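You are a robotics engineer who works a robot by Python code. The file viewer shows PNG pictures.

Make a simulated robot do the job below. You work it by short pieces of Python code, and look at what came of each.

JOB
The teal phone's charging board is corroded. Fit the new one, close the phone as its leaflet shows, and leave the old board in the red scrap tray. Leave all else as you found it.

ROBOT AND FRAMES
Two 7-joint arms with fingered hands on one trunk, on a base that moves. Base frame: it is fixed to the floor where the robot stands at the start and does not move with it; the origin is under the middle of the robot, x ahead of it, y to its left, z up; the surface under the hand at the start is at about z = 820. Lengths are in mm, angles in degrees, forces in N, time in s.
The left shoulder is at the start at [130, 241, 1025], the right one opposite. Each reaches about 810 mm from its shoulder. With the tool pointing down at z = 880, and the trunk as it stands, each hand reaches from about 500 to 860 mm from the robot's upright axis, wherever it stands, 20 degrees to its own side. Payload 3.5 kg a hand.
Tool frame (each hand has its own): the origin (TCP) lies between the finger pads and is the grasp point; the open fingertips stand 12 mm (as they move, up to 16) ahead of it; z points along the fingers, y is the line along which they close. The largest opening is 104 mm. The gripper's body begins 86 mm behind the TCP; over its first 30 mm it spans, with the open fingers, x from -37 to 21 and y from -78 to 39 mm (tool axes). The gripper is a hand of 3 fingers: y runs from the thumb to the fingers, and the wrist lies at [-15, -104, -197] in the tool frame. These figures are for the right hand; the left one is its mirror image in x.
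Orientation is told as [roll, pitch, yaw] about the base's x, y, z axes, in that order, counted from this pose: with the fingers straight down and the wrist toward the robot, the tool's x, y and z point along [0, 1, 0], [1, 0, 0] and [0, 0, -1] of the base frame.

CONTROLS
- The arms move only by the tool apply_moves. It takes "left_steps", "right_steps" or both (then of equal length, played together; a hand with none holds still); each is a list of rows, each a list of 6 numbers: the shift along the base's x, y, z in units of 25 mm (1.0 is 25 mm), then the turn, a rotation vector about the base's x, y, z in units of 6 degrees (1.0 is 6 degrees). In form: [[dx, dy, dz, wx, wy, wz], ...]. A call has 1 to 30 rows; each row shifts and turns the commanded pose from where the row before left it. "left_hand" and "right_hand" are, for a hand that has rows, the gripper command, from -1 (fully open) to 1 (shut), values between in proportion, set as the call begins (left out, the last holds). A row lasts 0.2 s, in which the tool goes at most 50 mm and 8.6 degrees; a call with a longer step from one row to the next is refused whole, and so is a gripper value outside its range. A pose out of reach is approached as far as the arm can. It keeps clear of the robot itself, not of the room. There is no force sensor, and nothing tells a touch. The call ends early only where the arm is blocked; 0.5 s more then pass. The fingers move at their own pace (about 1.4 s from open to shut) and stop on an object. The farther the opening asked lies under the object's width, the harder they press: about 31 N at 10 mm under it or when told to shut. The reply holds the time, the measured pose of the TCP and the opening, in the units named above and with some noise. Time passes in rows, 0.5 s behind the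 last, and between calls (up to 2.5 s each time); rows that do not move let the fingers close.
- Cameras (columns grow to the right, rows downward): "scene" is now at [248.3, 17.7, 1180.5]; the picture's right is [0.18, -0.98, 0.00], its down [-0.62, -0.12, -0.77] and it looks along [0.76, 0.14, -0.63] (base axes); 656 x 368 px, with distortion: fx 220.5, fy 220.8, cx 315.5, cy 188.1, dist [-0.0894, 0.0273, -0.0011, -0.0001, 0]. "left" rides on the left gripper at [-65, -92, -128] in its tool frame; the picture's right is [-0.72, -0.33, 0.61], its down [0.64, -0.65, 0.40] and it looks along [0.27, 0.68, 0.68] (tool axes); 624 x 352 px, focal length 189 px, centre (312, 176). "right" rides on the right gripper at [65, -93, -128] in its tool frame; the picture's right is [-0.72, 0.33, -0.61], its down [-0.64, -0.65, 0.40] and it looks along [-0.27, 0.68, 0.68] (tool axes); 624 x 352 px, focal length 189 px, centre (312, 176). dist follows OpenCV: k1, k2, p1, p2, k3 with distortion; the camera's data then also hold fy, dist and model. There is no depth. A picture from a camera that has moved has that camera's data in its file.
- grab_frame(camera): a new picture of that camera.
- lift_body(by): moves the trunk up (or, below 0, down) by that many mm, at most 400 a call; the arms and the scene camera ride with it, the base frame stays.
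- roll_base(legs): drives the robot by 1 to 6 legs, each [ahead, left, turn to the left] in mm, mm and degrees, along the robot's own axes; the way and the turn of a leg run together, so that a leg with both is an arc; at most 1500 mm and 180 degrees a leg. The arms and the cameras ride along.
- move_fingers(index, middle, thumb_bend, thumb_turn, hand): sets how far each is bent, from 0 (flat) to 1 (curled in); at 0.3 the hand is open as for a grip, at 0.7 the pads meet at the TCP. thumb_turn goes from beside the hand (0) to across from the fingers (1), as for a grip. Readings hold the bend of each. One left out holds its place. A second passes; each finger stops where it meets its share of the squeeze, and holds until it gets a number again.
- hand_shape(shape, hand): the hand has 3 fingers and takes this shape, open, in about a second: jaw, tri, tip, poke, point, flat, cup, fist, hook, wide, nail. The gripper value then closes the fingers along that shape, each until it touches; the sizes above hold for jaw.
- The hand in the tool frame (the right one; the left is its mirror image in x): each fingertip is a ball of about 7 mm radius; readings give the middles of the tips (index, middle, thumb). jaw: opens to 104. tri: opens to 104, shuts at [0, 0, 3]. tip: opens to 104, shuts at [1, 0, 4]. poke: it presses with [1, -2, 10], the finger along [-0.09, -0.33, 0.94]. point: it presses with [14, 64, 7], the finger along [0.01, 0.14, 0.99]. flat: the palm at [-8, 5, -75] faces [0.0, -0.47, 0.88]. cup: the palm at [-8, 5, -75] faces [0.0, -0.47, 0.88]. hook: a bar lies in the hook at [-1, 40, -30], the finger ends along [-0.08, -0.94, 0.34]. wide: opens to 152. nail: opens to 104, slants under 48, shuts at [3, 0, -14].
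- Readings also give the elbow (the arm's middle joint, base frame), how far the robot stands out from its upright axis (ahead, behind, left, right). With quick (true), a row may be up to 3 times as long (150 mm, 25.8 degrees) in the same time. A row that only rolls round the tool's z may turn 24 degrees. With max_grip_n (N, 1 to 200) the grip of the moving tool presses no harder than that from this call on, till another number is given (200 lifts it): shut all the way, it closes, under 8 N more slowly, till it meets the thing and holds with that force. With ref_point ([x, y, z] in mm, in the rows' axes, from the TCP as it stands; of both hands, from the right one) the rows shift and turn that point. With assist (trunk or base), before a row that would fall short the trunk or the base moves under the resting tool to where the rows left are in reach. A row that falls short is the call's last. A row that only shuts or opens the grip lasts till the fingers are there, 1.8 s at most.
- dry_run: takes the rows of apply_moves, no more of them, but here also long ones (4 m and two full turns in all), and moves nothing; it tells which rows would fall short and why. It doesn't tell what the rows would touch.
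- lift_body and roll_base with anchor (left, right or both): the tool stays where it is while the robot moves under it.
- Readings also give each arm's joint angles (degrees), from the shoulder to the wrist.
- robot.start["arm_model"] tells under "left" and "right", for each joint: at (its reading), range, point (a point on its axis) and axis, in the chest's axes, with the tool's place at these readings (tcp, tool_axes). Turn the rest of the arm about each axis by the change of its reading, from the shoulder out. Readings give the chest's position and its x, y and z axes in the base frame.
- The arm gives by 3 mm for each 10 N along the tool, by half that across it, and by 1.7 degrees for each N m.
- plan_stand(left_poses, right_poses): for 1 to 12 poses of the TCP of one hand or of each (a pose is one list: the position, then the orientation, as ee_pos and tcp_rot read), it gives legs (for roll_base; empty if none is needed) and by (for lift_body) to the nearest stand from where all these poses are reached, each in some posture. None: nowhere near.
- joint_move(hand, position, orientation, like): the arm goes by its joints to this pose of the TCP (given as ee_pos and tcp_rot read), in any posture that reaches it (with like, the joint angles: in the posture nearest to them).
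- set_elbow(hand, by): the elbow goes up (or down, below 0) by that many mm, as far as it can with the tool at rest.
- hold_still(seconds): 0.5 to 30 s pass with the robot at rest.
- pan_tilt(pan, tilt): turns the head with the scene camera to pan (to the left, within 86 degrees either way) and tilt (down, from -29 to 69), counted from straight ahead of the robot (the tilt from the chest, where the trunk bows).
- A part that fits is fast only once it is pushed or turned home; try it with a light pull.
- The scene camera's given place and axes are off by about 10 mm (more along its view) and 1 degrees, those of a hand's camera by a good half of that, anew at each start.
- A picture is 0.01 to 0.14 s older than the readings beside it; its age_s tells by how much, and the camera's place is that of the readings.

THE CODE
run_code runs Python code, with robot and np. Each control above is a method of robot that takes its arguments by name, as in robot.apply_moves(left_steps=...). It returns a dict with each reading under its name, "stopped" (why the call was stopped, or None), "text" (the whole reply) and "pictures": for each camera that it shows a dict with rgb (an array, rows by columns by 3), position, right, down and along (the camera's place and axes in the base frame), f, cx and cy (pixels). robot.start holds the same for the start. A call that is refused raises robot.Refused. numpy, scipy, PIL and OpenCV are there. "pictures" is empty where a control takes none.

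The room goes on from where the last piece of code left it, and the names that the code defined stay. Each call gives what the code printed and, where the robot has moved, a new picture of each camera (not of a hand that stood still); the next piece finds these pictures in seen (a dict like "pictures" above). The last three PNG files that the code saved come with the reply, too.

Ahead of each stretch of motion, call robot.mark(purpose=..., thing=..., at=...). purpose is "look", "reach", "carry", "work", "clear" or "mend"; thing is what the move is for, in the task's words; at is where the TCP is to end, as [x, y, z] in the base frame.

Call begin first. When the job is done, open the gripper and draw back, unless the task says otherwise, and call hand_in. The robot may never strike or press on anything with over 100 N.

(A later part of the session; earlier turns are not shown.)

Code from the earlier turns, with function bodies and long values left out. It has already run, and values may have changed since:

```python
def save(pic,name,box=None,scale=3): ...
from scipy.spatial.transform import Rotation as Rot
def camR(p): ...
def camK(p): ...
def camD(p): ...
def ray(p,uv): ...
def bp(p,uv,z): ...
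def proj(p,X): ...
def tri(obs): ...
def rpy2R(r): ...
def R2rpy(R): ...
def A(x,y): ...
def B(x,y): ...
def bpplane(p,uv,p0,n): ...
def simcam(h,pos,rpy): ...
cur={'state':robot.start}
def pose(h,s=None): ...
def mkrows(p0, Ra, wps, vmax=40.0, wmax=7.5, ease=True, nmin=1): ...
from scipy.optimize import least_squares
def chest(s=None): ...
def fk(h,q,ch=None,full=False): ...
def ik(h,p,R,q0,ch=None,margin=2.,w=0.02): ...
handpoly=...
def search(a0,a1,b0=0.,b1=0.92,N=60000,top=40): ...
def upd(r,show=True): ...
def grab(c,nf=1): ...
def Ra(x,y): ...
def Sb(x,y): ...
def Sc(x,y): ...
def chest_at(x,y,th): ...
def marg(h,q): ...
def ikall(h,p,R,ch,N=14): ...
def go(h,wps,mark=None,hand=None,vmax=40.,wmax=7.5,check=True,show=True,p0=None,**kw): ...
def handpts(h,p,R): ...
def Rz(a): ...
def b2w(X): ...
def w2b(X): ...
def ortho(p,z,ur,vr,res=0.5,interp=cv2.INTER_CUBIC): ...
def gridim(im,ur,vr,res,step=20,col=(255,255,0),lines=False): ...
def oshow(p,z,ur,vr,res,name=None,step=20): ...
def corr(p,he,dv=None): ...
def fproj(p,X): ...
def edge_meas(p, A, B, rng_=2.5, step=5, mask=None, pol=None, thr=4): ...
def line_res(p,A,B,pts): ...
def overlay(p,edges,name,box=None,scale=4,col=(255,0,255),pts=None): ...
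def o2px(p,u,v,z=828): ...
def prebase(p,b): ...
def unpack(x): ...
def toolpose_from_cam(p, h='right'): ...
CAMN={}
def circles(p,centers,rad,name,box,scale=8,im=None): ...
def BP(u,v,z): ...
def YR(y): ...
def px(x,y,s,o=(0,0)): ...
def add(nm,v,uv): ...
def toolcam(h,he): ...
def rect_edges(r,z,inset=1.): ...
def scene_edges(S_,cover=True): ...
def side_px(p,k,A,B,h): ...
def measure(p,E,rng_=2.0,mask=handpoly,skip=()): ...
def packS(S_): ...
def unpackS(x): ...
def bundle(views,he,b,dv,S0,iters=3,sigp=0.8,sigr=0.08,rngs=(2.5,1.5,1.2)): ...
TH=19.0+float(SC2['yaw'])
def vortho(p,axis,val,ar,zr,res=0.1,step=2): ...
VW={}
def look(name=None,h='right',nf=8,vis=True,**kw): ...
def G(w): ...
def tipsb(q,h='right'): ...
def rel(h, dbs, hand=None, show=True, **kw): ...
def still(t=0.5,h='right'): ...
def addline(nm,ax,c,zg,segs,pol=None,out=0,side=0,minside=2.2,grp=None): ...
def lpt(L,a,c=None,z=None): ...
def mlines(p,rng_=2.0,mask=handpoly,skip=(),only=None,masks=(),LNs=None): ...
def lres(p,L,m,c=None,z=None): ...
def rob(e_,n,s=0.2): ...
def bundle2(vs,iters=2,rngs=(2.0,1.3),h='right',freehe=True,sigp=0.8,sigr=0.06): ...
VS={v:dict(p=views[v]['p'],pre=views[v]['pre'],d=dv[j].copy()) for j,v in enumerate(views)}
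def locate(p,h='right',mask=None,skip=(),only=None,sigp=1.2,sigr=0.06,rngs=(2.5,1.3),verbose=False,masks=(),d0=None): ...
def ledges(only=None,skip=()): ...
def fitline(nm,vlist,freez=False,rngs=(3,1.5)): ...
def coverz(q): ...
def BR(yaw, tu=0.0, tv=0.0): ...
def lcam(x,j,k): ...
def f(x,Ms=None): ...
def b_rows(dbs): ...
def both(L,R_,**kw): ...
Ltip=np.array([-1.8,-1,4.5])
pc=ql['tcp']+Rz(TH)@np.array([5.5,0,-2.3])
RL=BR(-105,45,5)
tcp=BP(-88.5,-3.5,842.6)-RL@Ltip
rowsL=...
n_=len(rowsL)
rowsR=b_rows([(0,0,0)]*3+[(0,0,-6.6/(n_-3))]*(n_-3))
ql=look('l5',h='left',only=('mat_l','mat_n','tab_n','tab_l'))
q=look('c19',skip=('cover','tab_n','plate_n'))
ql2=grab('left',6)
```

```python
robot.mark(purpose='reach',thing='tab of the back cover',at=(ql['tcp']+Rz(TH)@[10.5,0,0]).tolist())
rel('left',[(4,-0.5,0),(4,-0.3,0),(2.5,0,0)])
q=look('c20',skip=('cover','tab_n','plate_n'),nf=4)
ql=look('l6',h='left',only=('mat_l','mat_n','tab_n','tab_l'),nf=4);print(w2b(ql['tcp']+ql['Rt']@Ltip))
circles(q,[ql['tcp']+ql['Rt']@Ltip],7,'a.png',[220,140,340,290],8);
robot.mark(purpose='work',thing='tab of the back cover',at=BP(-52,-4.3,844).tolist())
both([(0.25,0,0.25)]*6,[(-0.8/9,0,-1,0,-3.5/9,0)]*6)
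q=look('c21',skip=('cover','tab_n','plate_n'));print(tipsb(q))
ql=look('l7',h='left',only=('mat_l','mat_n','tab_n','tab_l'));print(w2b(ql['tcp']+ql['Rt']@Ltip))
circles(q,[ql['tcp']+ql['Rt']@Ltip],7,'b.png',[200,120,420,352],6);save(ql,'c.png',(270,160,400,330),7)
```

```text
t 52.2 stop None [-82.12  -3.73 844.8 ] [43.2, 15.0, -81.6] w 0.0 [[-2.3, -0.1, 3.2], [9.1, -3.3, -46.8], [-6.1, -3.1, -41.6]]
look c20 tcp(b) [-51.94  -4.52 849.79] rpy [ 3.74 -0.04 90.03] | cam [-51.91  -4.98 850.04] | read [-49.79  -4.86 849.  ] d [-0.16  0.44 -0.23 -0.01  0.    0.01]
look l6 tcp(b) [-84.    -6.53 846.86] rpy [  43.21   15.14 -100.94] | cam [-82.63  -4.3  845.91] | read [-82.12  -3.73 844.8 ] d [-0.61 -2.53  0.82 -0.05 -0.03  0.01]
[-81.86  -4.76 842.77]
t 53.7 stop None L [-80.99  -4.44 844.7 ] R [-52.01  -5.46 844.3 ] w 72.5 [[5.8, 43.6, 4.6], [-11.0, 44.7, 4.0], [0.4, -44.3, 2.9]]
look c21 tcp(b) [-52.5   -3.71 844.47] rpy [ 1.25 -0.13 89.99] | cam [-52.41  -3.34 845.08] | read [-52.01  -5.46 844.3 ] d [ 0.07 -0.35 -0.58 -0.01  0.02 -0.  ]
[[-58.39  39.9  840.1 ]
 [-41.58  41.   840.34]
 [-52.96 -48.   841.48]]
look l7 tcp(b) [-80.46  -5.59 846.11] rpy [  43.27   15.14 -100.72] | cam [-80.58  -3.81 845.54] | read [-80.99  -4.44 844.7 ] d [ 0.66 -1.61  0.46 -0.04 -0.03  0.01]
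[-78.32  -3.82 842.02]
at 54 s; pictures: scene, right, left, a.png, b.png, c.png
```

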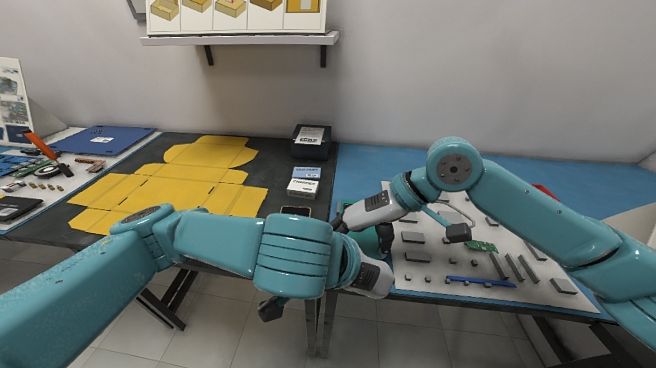

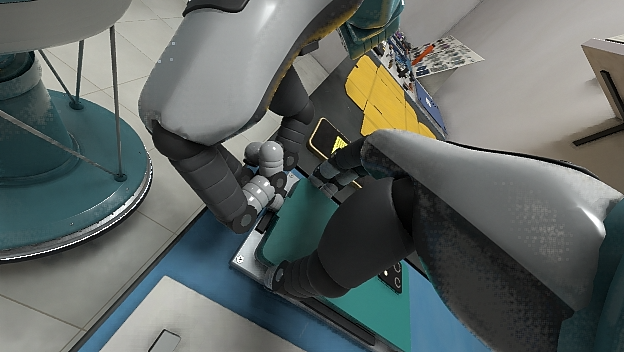

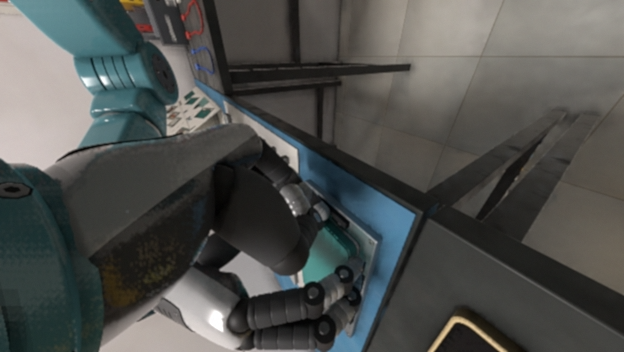

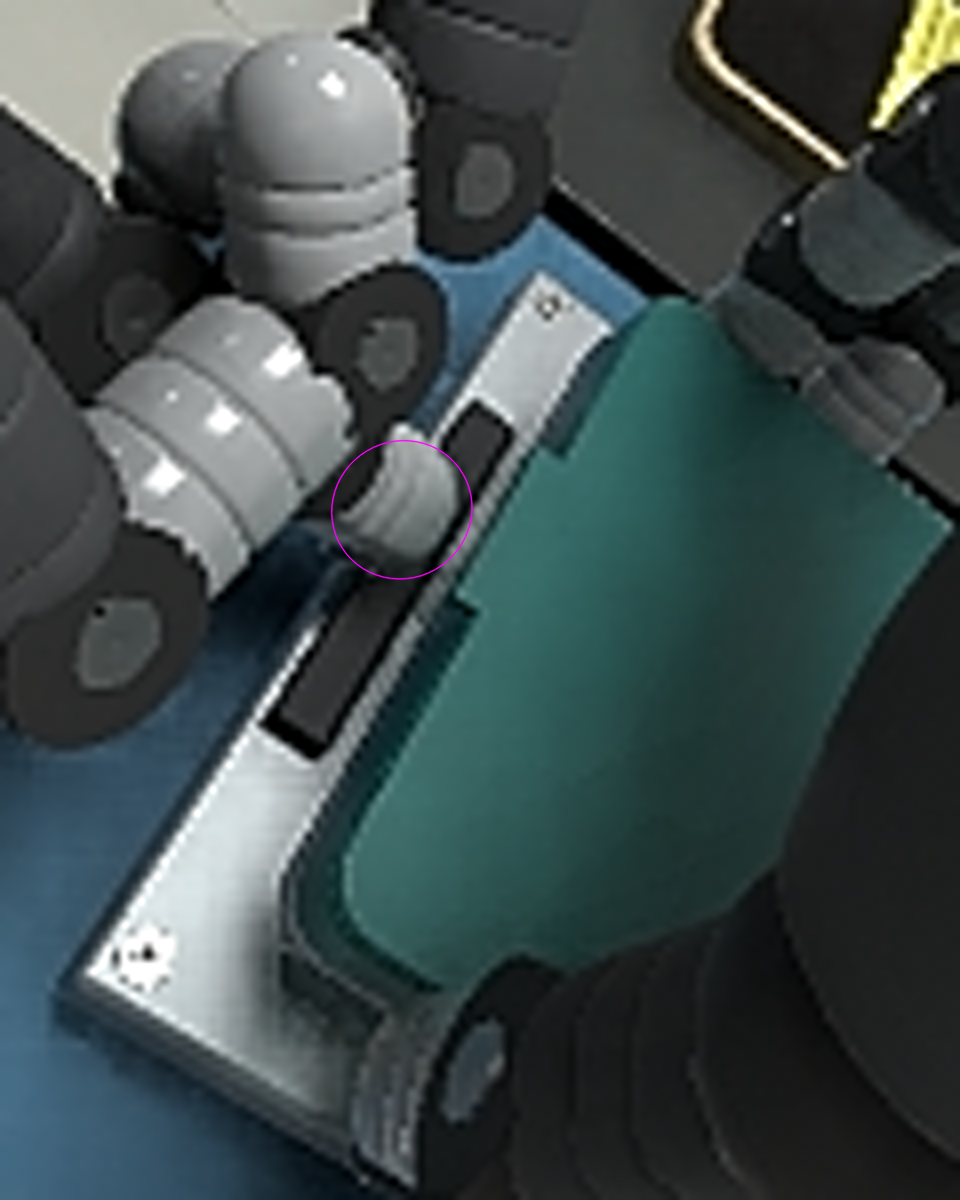

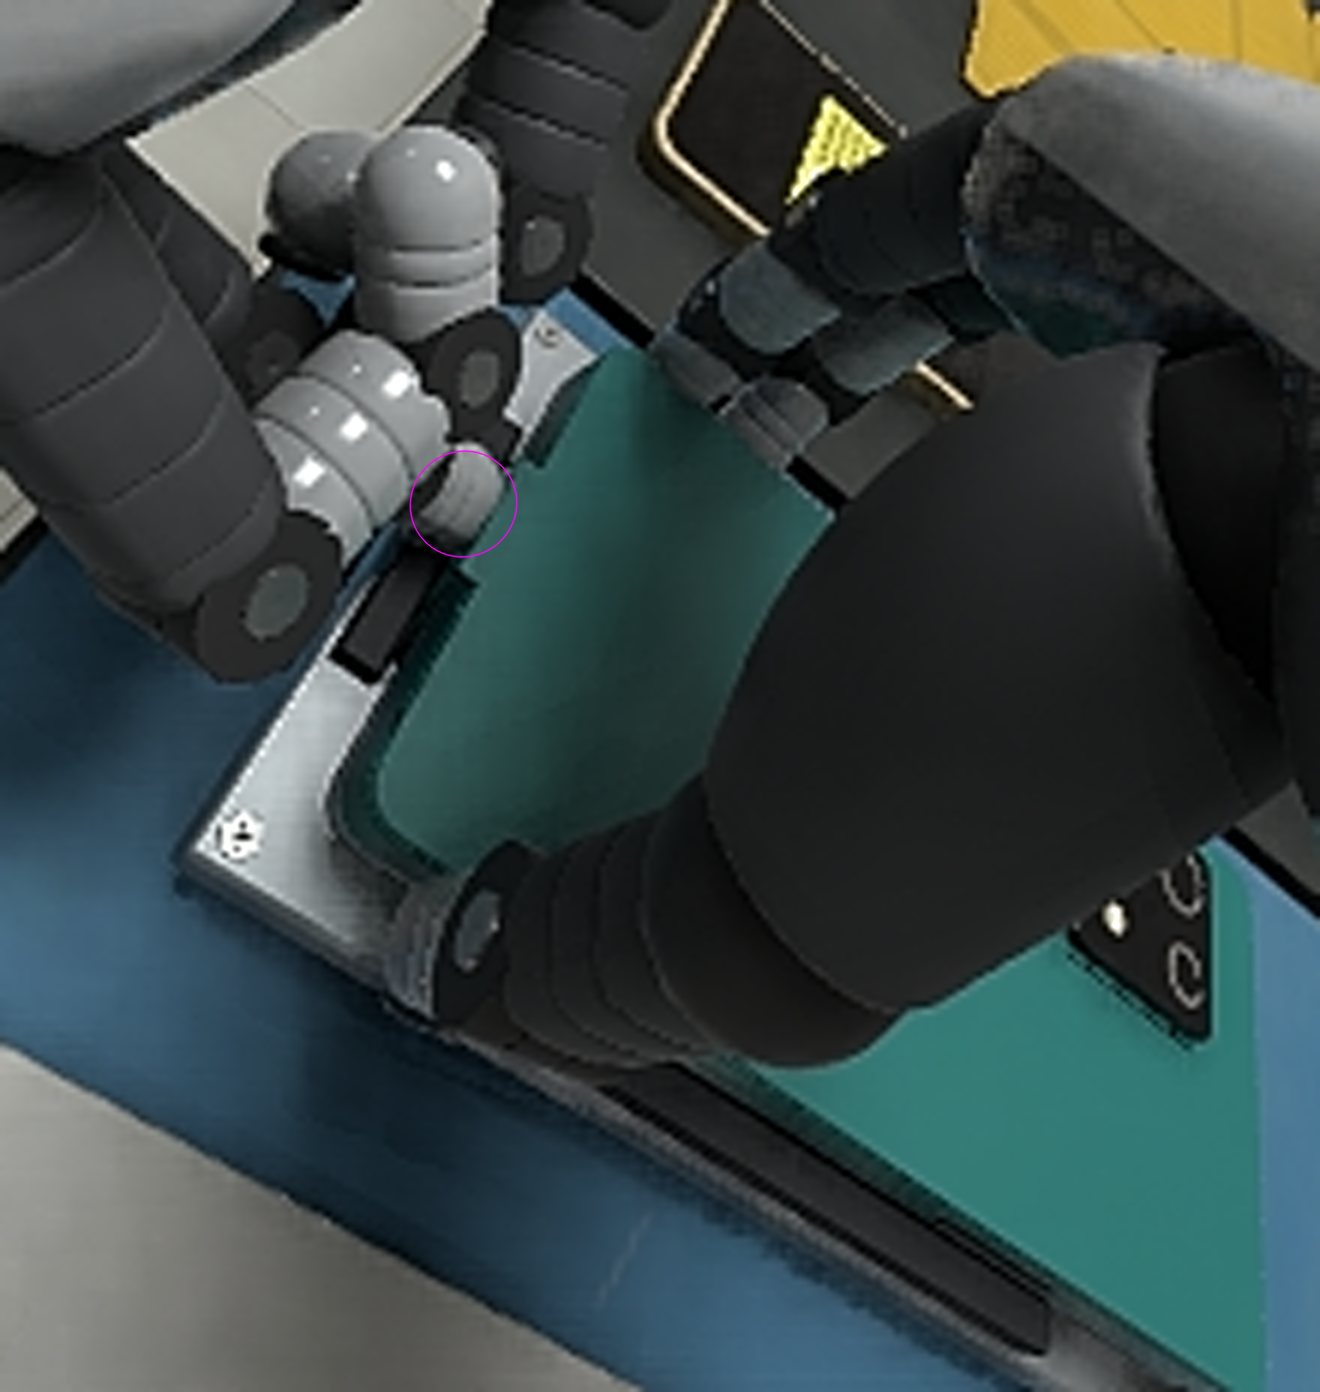

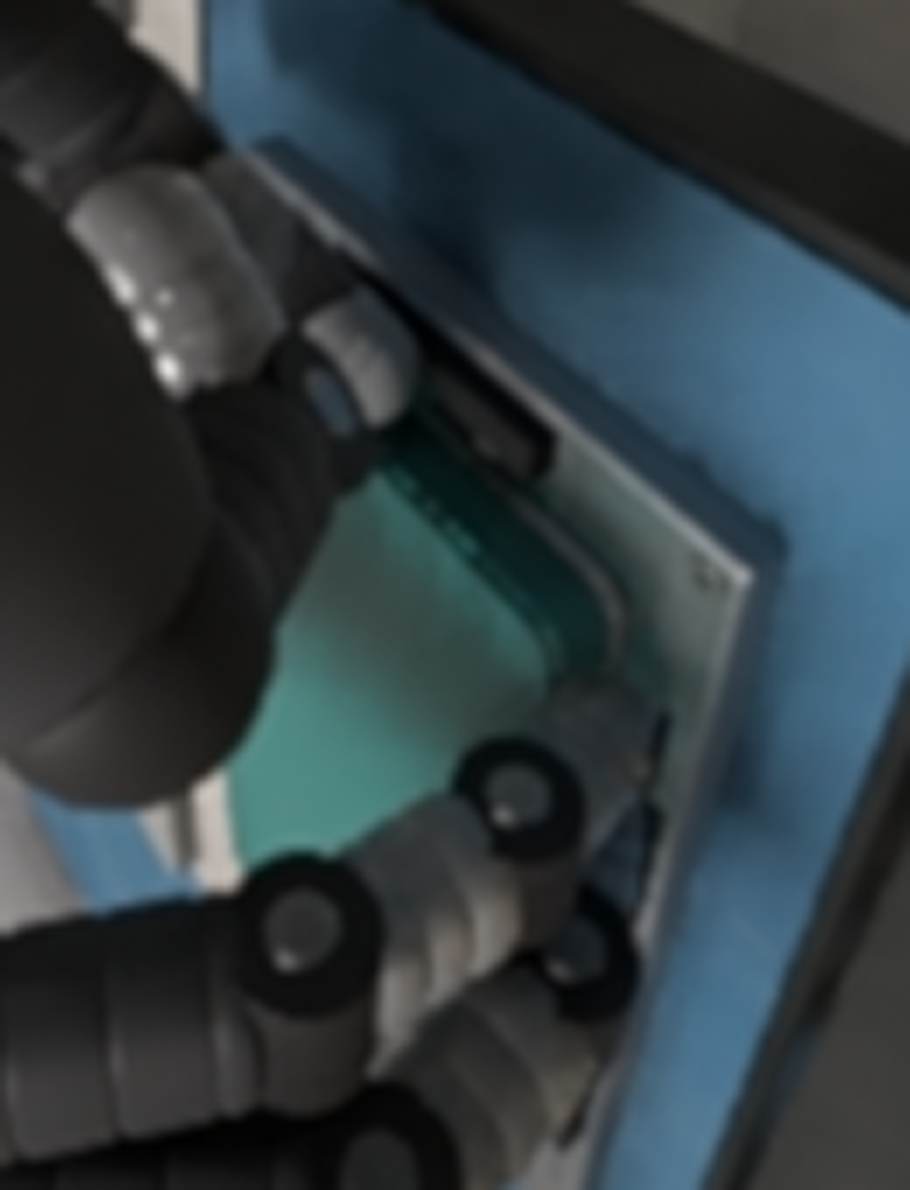

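```python
robot.mark(purpose='work',thing='tab of the back cover',at=(ql['tcp']+Rz(TH)@[1,0,5]).tolist())
both([(0.4,0,1.0)]*5,[(0,0,-0.3,0,-0.1,0)]*5)
q=look('c22',skip=('cover','tab_n','plate_n'));print(tipsb(q))
ql=look('l8',h='left',only=('mat_l','mat_n','tab_n','tab_l'));print(w2b(ql['tcp']+ql['Rt']@Ltip))
circles(q,[ql['tcp']+ql['Rt']@Ltip],7,'b.png',[200,120,420,352],6);save(ql,'c.png',(270,160,400,330),7)
```

```text
t 55.1 stop None L [-80.01  -6.17 849.4 ] R [-51.85  -5.62 844.2 ] w 72.6 [[5.8, 43.6, 4.6], [-11.0, 44.7, 4.0], [0.4, -44.3, 2.9]]
look c22 tcp(b) [-52.71  -3.8  845.18] rpy [ 0.65 -0.06 89.95] | cam [-53.34  -3.51 845.17] | read [-51.85  -5.62 844.2 ] d [ 0.68 -0.07  0.01  0.01 -0.   -0.  ]
[[-58.52  39.81 840.7 ]
 [-41.71  40.89 841.11]
 [-53.18 -48.1  842.24]]
look l8 tcp(b) [-78.61  -7.72 848.36] rpy [  42.84   15.2  -100.99] | cam [-79.63  -6.   849.52] | read [-80.01  -6.17 849.4 ] d [ 1.48 -1.31 -1.24 -0.05 -0.02  0.03]
[-76.5   -5.94 844.26]
at 55 s; pictures: scene, left, b.png, c.png
```

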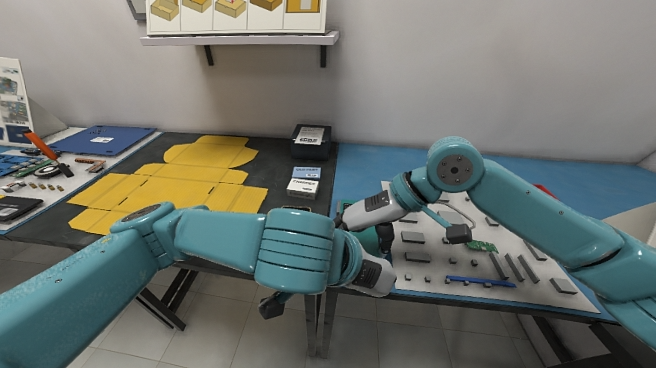

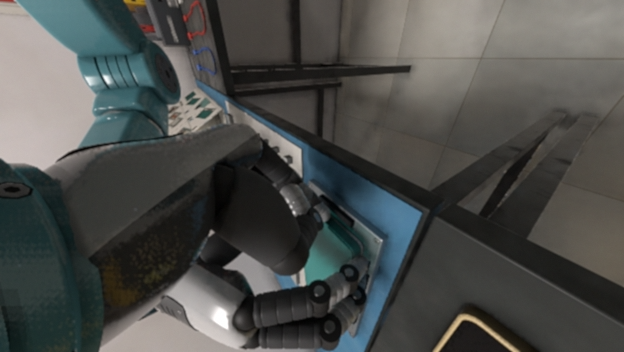

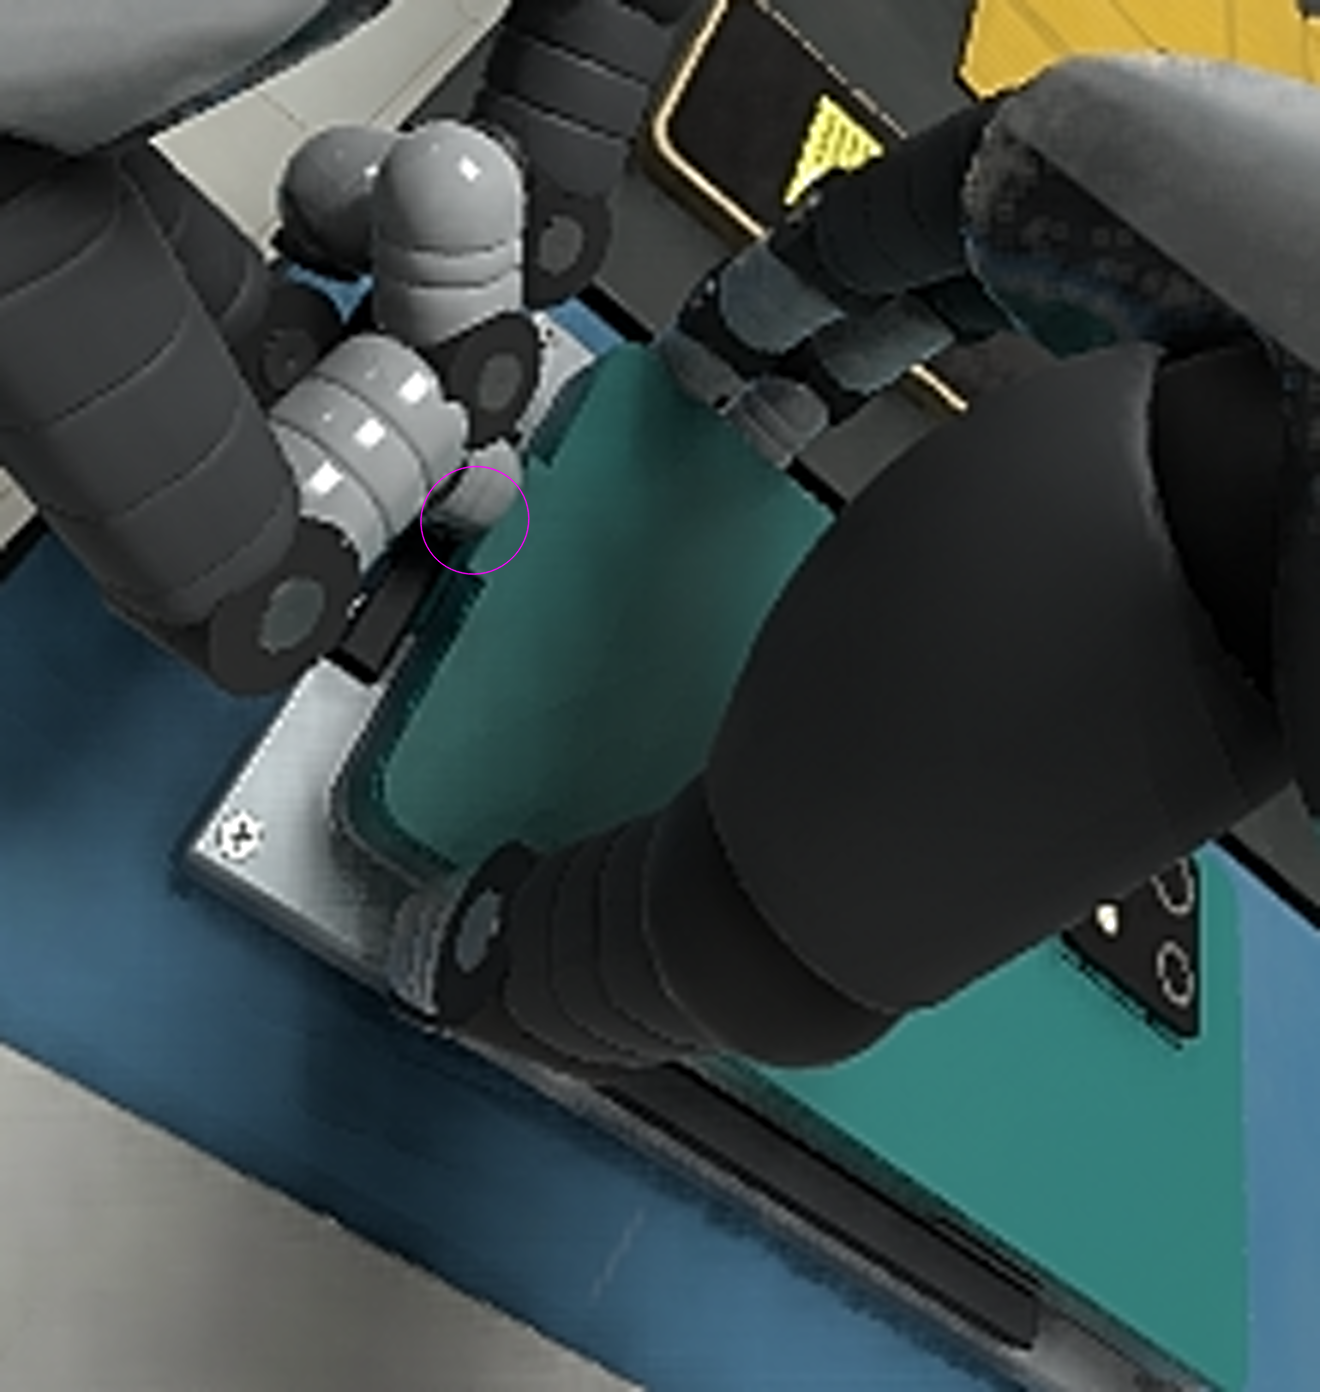

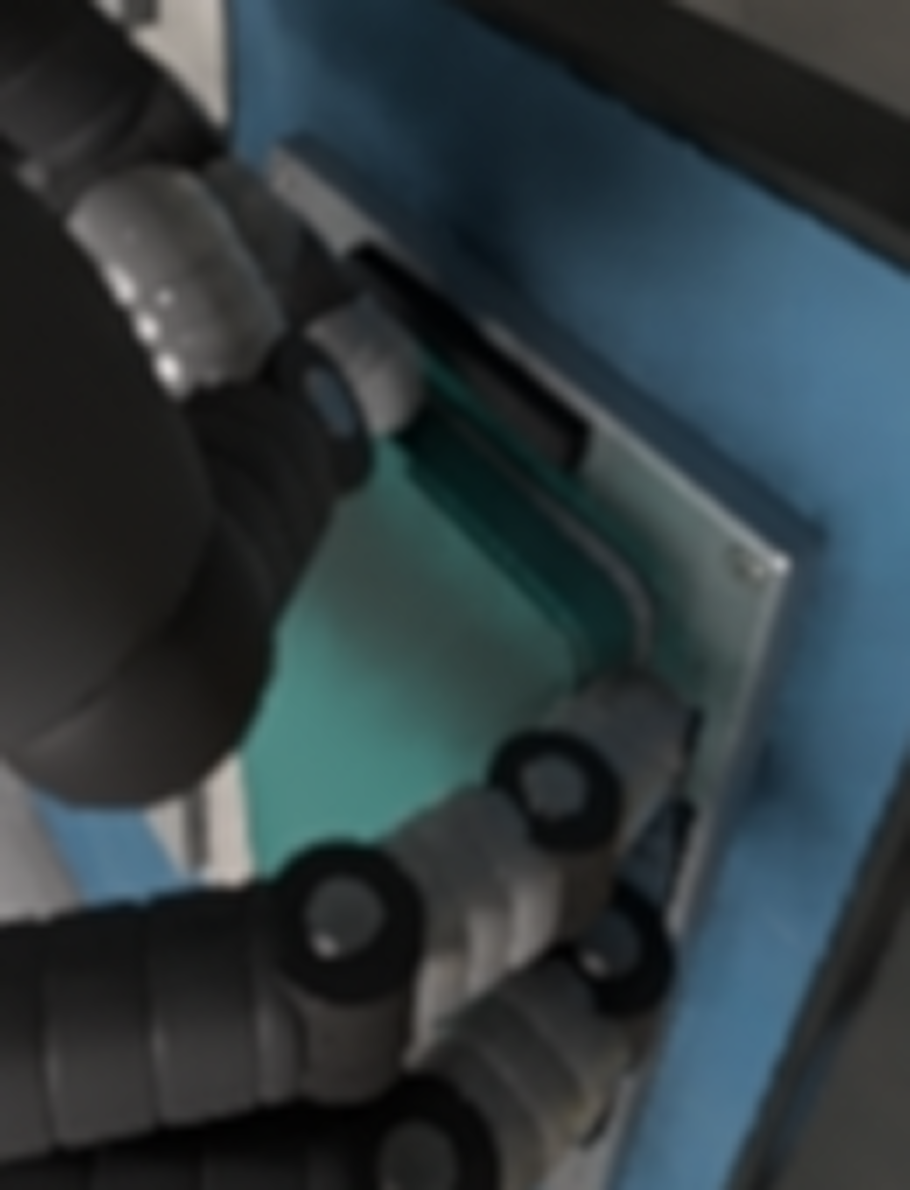

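```python
robot.mark(purpose='work',thing='tab of the back cover',at=(ql['tcp']+Rz(TH)@[1,0,4]).tolist())
both([(0.4,0,0.9)]*5,[(0,0,-0.3,0,0,0)]*5)
q=look('c23',skip=('cover','tab_n','plate_n'));print(tipsb(q))
ql=look('l9',h='left',only=('mat_l','mat_n','tab_n','tab_l'));print(w2b(ql['tcp']+ql['Rt']@Ltip),cur['state']['left_fingertips'])
circles(q,[ql['tcp']+ql['Rt']@Ltip],7,'b.png',[200,120,420,352],6);save(ql,'c.png',(270,160,400,330),7)
```

```text
t 56.6 stop None L [-73.2   -3.35 855.5 ] R [-50.49  -5.35 840.8 ] w 71.9 [[5.8, 43.6, 4.6], [-11.1, 44.3, 2.8], [0.4, -42.9, 3.0]]
look c23 tcp(b) [-52.6   -4.33 841.02] rpy [ 0.78  0.31 90.07] | cam [-51.13  -5.33 841.48] | read [-50.49  -5.35 840.8 ] d [-1.71  0.38 -0.51  0.03 -0.01  0.03]
[[-58.52  39.23 836.27]
 [-41.6   39.96 837.84]
 [-52.99 -47.25 838.26]]
look l9 tcp(b) [-75.39  -5.42 857.35] rpy [  43.21   15.21 -100.62] | cam [-74.59  -3.45 856.  ] | read [-73.2   -3.35 855.5 ] d [-0.14 -2.04  1.23 -0.04 -0.03 -0.01]
[-73.26  -3.63 853.26] [[-2.4, -4.5, 1.0], [9.1, -3.3, -46.8], [-6.6, -4.5, -40.6]]
at 57 s; pictures: scene, right, left, b.png, c.png
```

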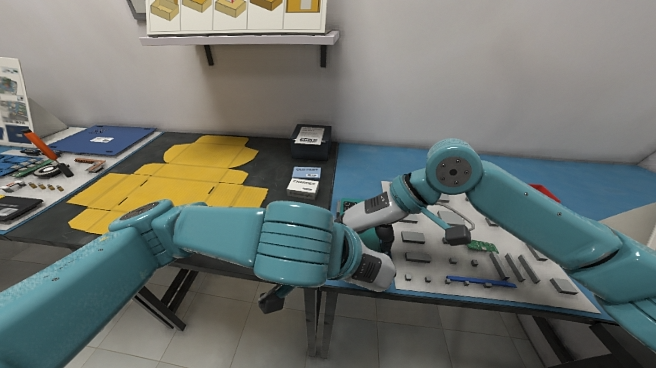

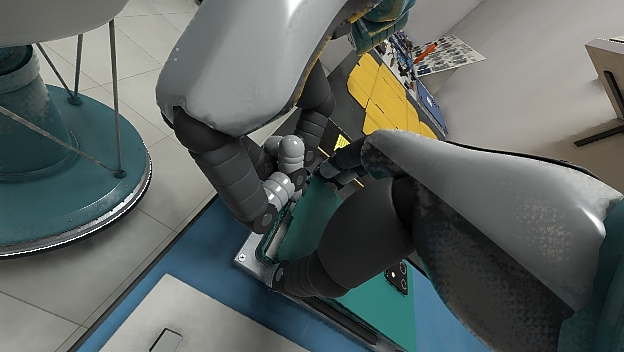

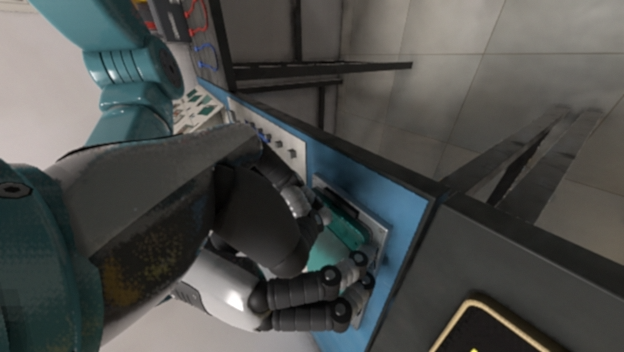

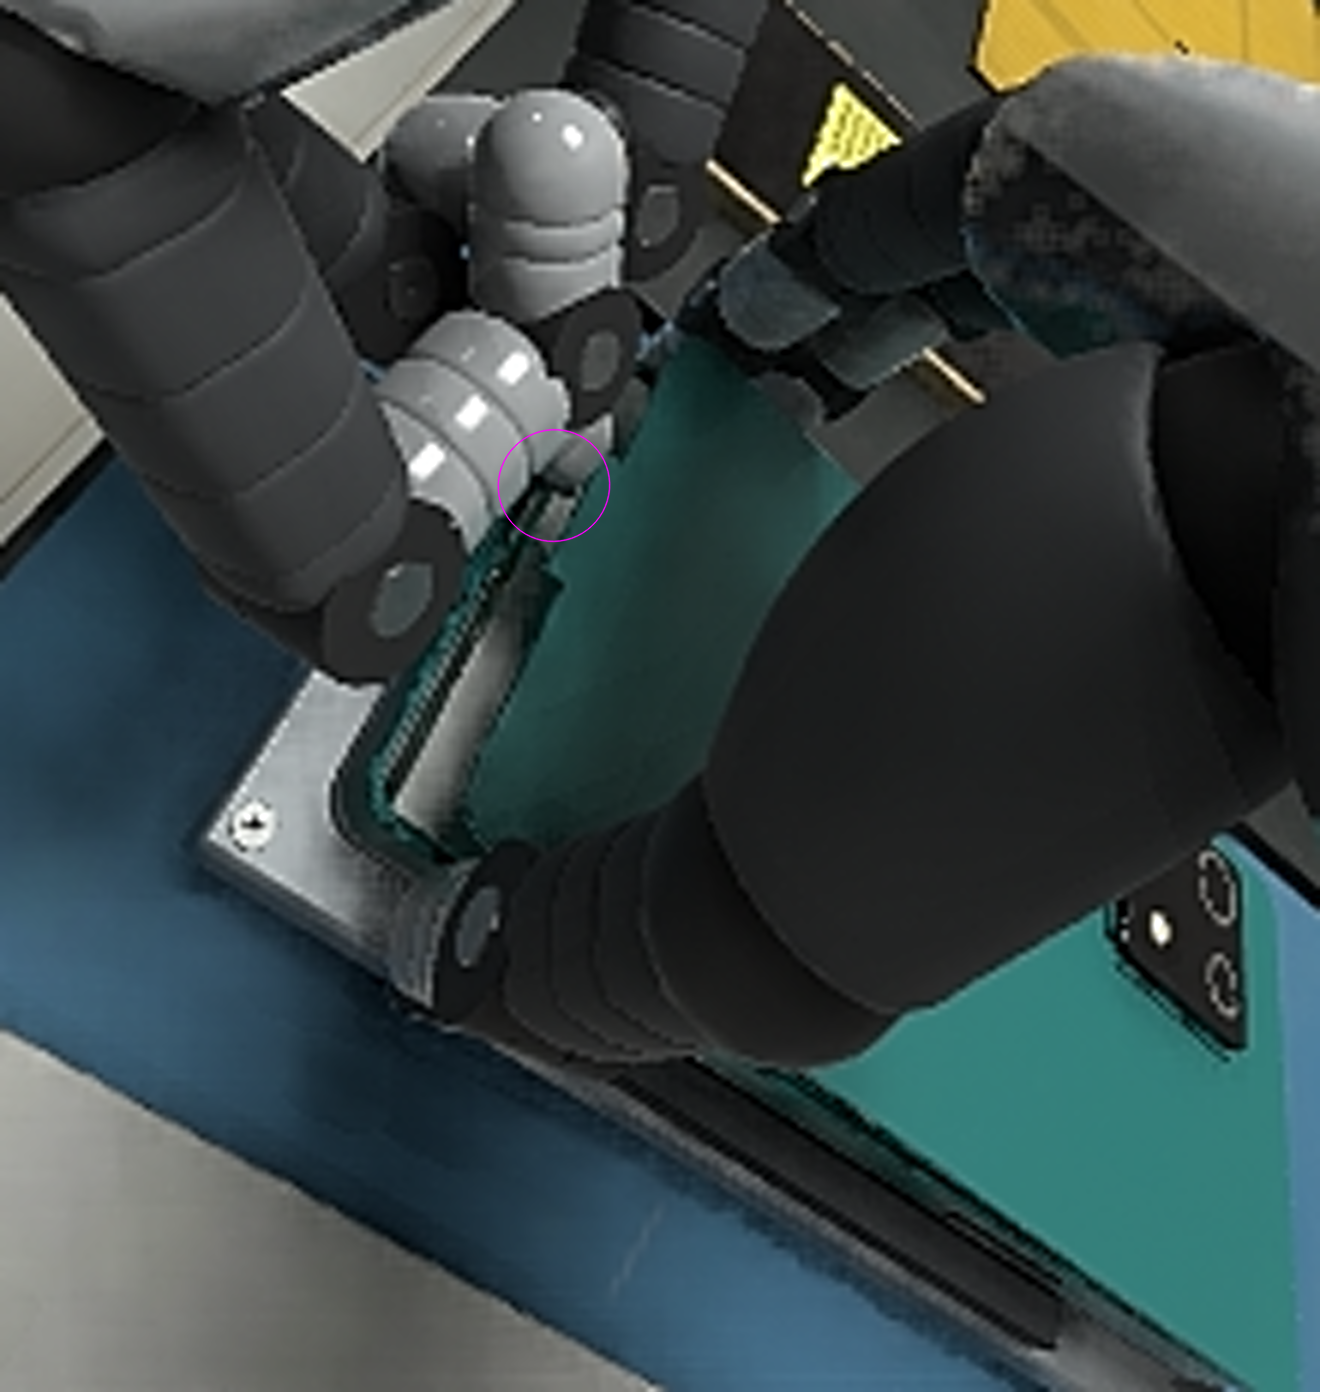

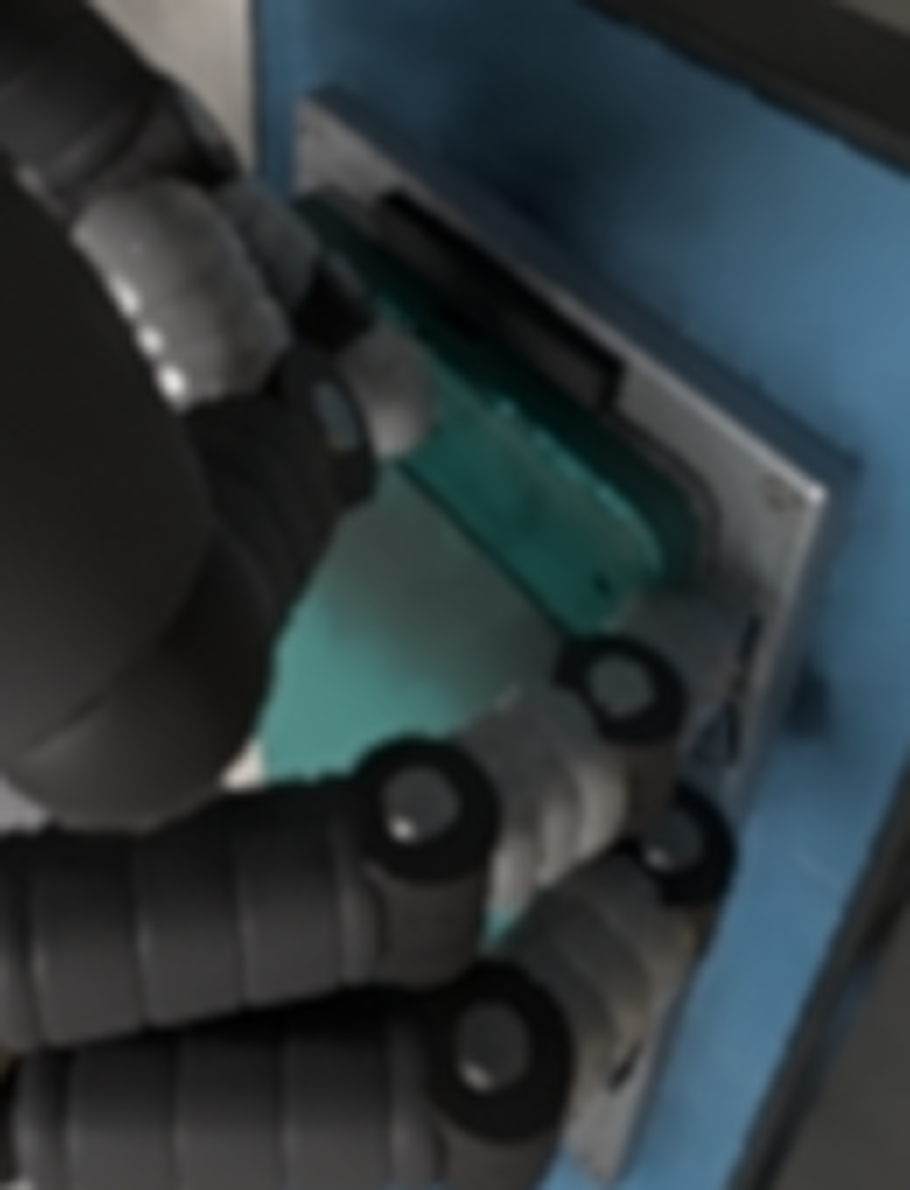

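```python
# generic part fitting. pose = [u,v,z, rx,ry,rz(deg)] in the bench frame
def PT(pose_,X):
    return b2w(np.atleast_2d(X)@Rot.from_euler('xyz',pose_[3:6],degrees=True).as_matrix().T+np.array(pose_[:3]))
def rect(hu,hv,z=0.,ins=1.,cu=0.,cv=0.):
    return [((cu-hu,cv-hv+ins,z),(cu-hu,cv+hv-ins,z)),((cu+hu,cv-hv+ins,z),(cu+hu,cv+hv-ins,z)),((cu-hu+ins,cv-hv,z),(cu+hu-ins,cv-hv,z)),((cu-hu+ins,cv+hv,z),(cu+hu-ins,cv+hv,z))]
def segres(p,A,B,m):
    R=np.array([p['right'],p['down'],p['along']]);n_=R@np.cross(A-p['position'],B-p['position']);n_=n_/np.hypot(n_[0],n_[1])
    return (m[:,0]-p['cx'])*n_[0]+(m[:,1]-p['cy'])*n_[1]+p['f']*n_[2]
def fitpart(segs,x0,vs,sig,rngs=(4,2,1.2),masks=None,verbose=True,step=4,thr=5,pols=None,sres=0.25):
    # segs: list of segments or function(extra params)->segments ; x0: pose(+extra) ; sig: priors
    x0=np.array(x0,float);x=x0.copy();sig=np.array(sig,float);sf=segs if callable(segs) else (lambda e:segs)
    def W(x): return [PT(x,np.array(s)) for s in sf(x[6:])]
    for rg_ in rngs:
        Ms=[]
        for j,q in enumerate(vs):
            q['rgb']=np.asarray(q['rgb'],np.float32);M={}
            for i,(A,B) in enumerate(W(x)):
                pol=None
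                if pols is not None and pols[i] is not None:
                    if isinstance(pols[i],str): continue
                    cpt=PT(x,np.array(pols[i][1],float))[0]
                    pol=np.array(pols[i][0])*np.sign(line_res(q,A,B,fproj(q,cpt[None]))[0])
                m=edge_meas(q,A,B,rg_,step=step,mask=(masks[j] if masks else None),thr=thr,pol=pol)
                if len(m): M[i]=m
            Ms.append(M)
        def f(x):
            Wx=W(x);return np.concatenate([(x-x0)/sig]+[rob(segres(q,*Wx[i],m),len(m),sres) for q,M in zip(vs,Ms) for i,m in M.items()])
        s=least_squares(f,x,max_nfev=20);x=s.x
    sd=np.sqrt(np.diag(np.linalg.inv(s.jac.T@s.jac)))
    if verbose:
        Wx=W(x);print('fit',x,'sd',sd)
        for q,M in zip(vs,Ms): print('   ',{i:(round(float(np.median(segres(q,*Wx[i],m))),2),len(m)) for i,m in M.items()})
    return x,[tuple(w) for w in W(x)]
def coversegs(e):
    hu,hv=83.65,39.4
    s=[((-hu,-hv+8,0),(-hu,-11.5,0)),((-hu,11.5,0),(-hu,hv-8,0)),((hu,-hv+8,0),(hu,hv-8,0)),((-hu+8,-hv,0),(hu-8,-hv,0)),((-hu+8,hv,0),(hu-8,hv,0)),((-hu-3.3,-9,0),(-hu-3.3,9,0))]
    g=e if len(e) else GL
    return s+rect(g[2],g[3],g[4],2.5,g[0],g[1])
GL=[47.5,18.5,18.5,16,2.3]
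gv=[locate(VS[v]['p']) for v in ['R4','R5','c4','c6']]
xc,W_=fitpart(coversegs,[10.5,-4.6,842.4,0,0,0]+GL,gv,[1,1,1,.01,.01,.1,2,2,2,2,1],masks=[handpoly]*4,rngs=(2.5,1.5,1.2))
GL=list(xc[6:]);COVER0=xc[:6].copy()
q=VW['c23'];ql=VW['l9']
x,W_=fitpart(coversegs(np.array([])),[17.5,-4.6,850,0,5.3,0],[q],[4,2,4,2,3,2],masks=[handpoly],rngs=(6,3,1.5))
overlay(q,W_,'a.png',(200,120,440,352),5);overlay(ql,W_,'b.png',(240,160,400,352),6);
```

```text
fit [ 10.46  -4.66 842.58   0.     0.     0.    47.67  18.14  18.71  16.66   2.28] sd [0.06 0.07 0.12 0.01 0.01 0.05 0.39 0.32 0.13 0.1  0.38]
    {0: (0.12, 5), 2: (-0.06, 13), 3: (-0.09, 34), 4: (-1.21, 30), 6: (0.05, 7), 7: (-0.03, 6), 8: (0.13, 5), 9: (0.01, 6)}
    {0: (0.03, 3), 1: (0.11, 3), 2: (-0.21, 3), 3: (0.04, 22), 4: (-0.26, 20), 5: (0.52, 3), 6: (-0.43, 3), 7: (-0.04, 3), 8: (0.18, 3), 9: (0.01, 3)}
    {0: (-0.12, 5), 1: (-0.22, 3), 2: (-0.06, 15), 3: (0.11, 26), 4: (-0.37, 9), 5: (0.17, 4), 7: (0.1, 4), 8: (-0.11, 4)}
    {0: (-0.07, 6), 1: (-0.34, 3), 2: (-0.17, 16), 3: (0.1, 26), 5: (0.14, 4), 7: (0.05, 4), 8: (-0.02, 6)}
fit [ 16.06  -5.88 849.46  -0.6    4.62   0.45] sd [0.57 0.33 0.83 0.3  0.35 0.15]
    {0: (0.06, 6), 1: (0.33, 2), 2: (-0.07, 17), 3: (-0.05, 22), 5: (-0.16, 4), 7: (0.06, 5), 8: (0.05, 5)}
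at 57 s; pictures: a.png, b.png
```

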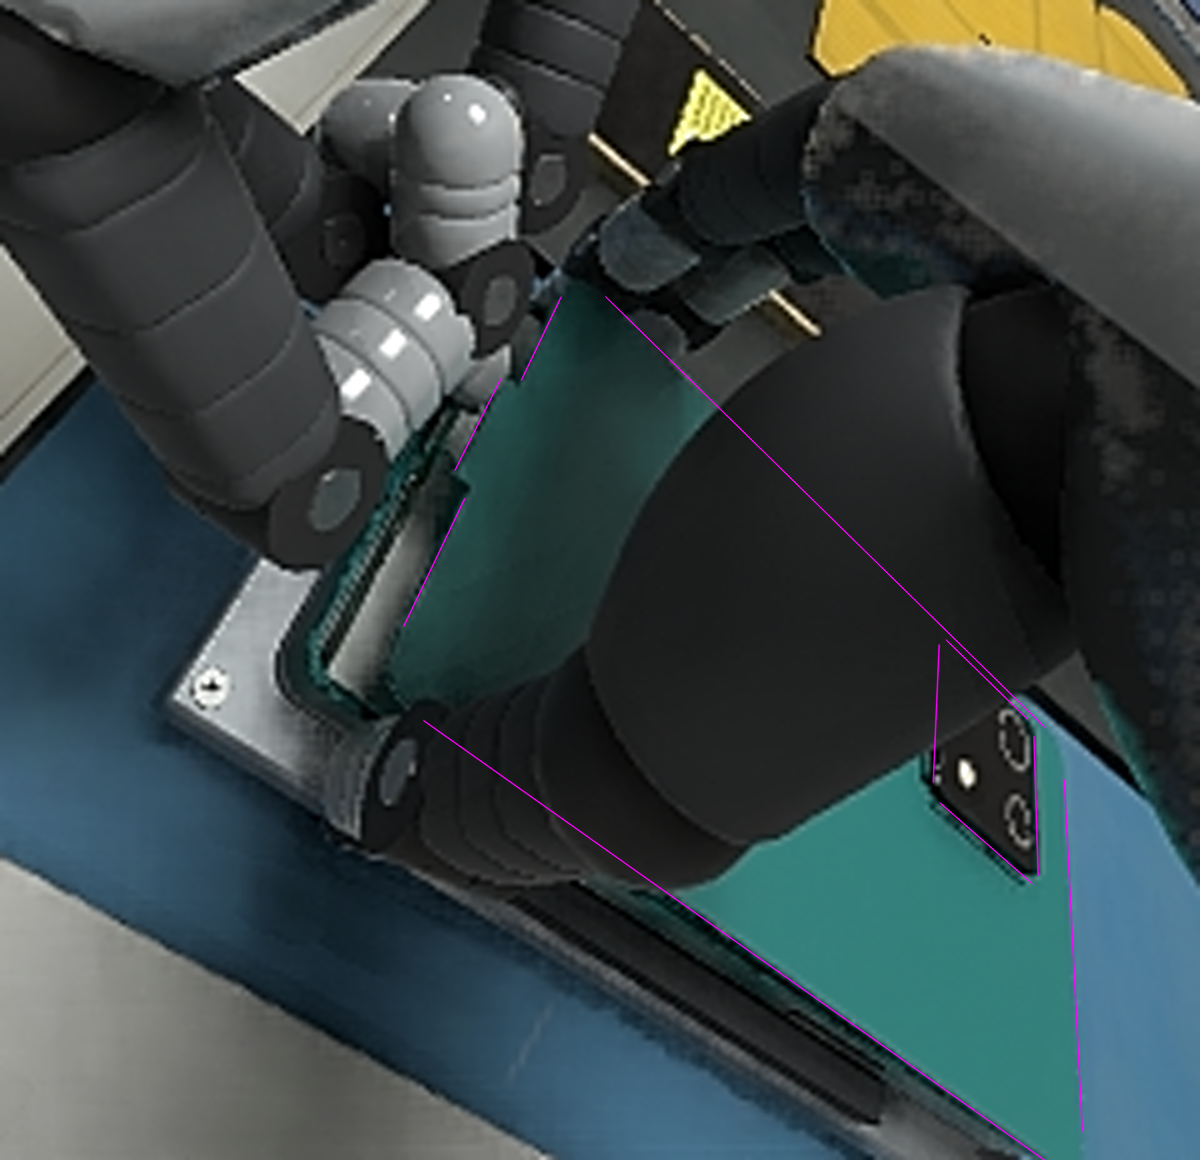

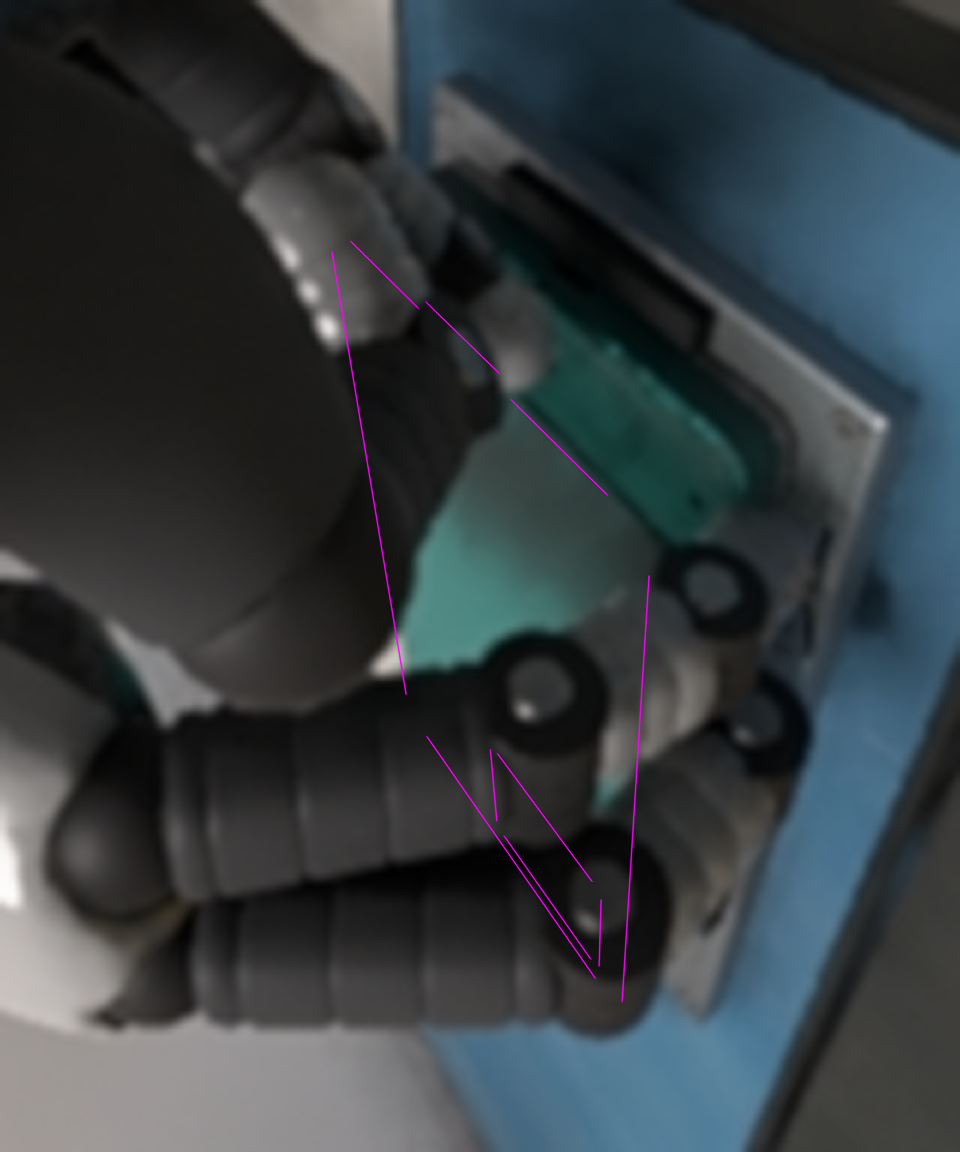

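```python
q=VW['c23'];Rg=BR(90.4,0,0);Rg=Rz(TH)@Rot.from_rotvec(np.radians([0,4.6,0])).as_matrix()@Rz(-TH)@Rg
tg=BP(19,-5.9,852.4)
rows=b_rows([(0,0,0)]*2)+mkrows(q['tcp'],q['Rt'],[(q['tcp']+Rz(TH)@[3,-0.5,9],q['Rt']),(tg,Rg)],vmax=14)
robot.mark(purpose='reach',thing='back cover of the teal phone',at=tg.tolist())
r=upd(robot.apply_moves(right_steps=rows,right_hand=G(97)),False)
q=look('c24',skip=('cover','tab_n','plate_n'));print(tipsb(q))
x,W_=fitpart(coversegs(np.array([])),x,[q,VW['c23']],[2,2,2,1,1,1],masks=[handpoly]*2,rngs=(4,2,1.5))
overlay(q,W_,'a.png',(140,100,400,352),5);
```

```text
look c24 tcp(b) [ 20.07  -6.23 852.82] rpy [ 4.64 -0.38 90.32] | cam [ 20.38  -6.66 852.84] | read [ 20.7   -7.44 851.8 ] d [-0.44  0.22 -0.08  0.04 -0.02  0.03]
[[ 14.33  49.16 850.51]
 [ 30.37  49.36 848.01]
 [ 20.25 -63.22 850.65]]
fit [ 15.66  -6.12 850.03  -0.8    4.84   0.42] sd [0.05 0.1  0.09 0.23 0.06 0.11]
    {0: (-0.13, 7), 1: (0.11, 4), 3: (0.21, 10), 4: (-0.22, 20), 5: (1.1, 5)}
    {0: (0.06, 6), 1: (-0.17, 2), 2: (-0.1, 17), 3: (-0.07, 22), 5: (-0.09, 4), 7: (0.07, 5), 8: (0.09, 5)}
at 60 s; pictures: scene, right, a.png
```

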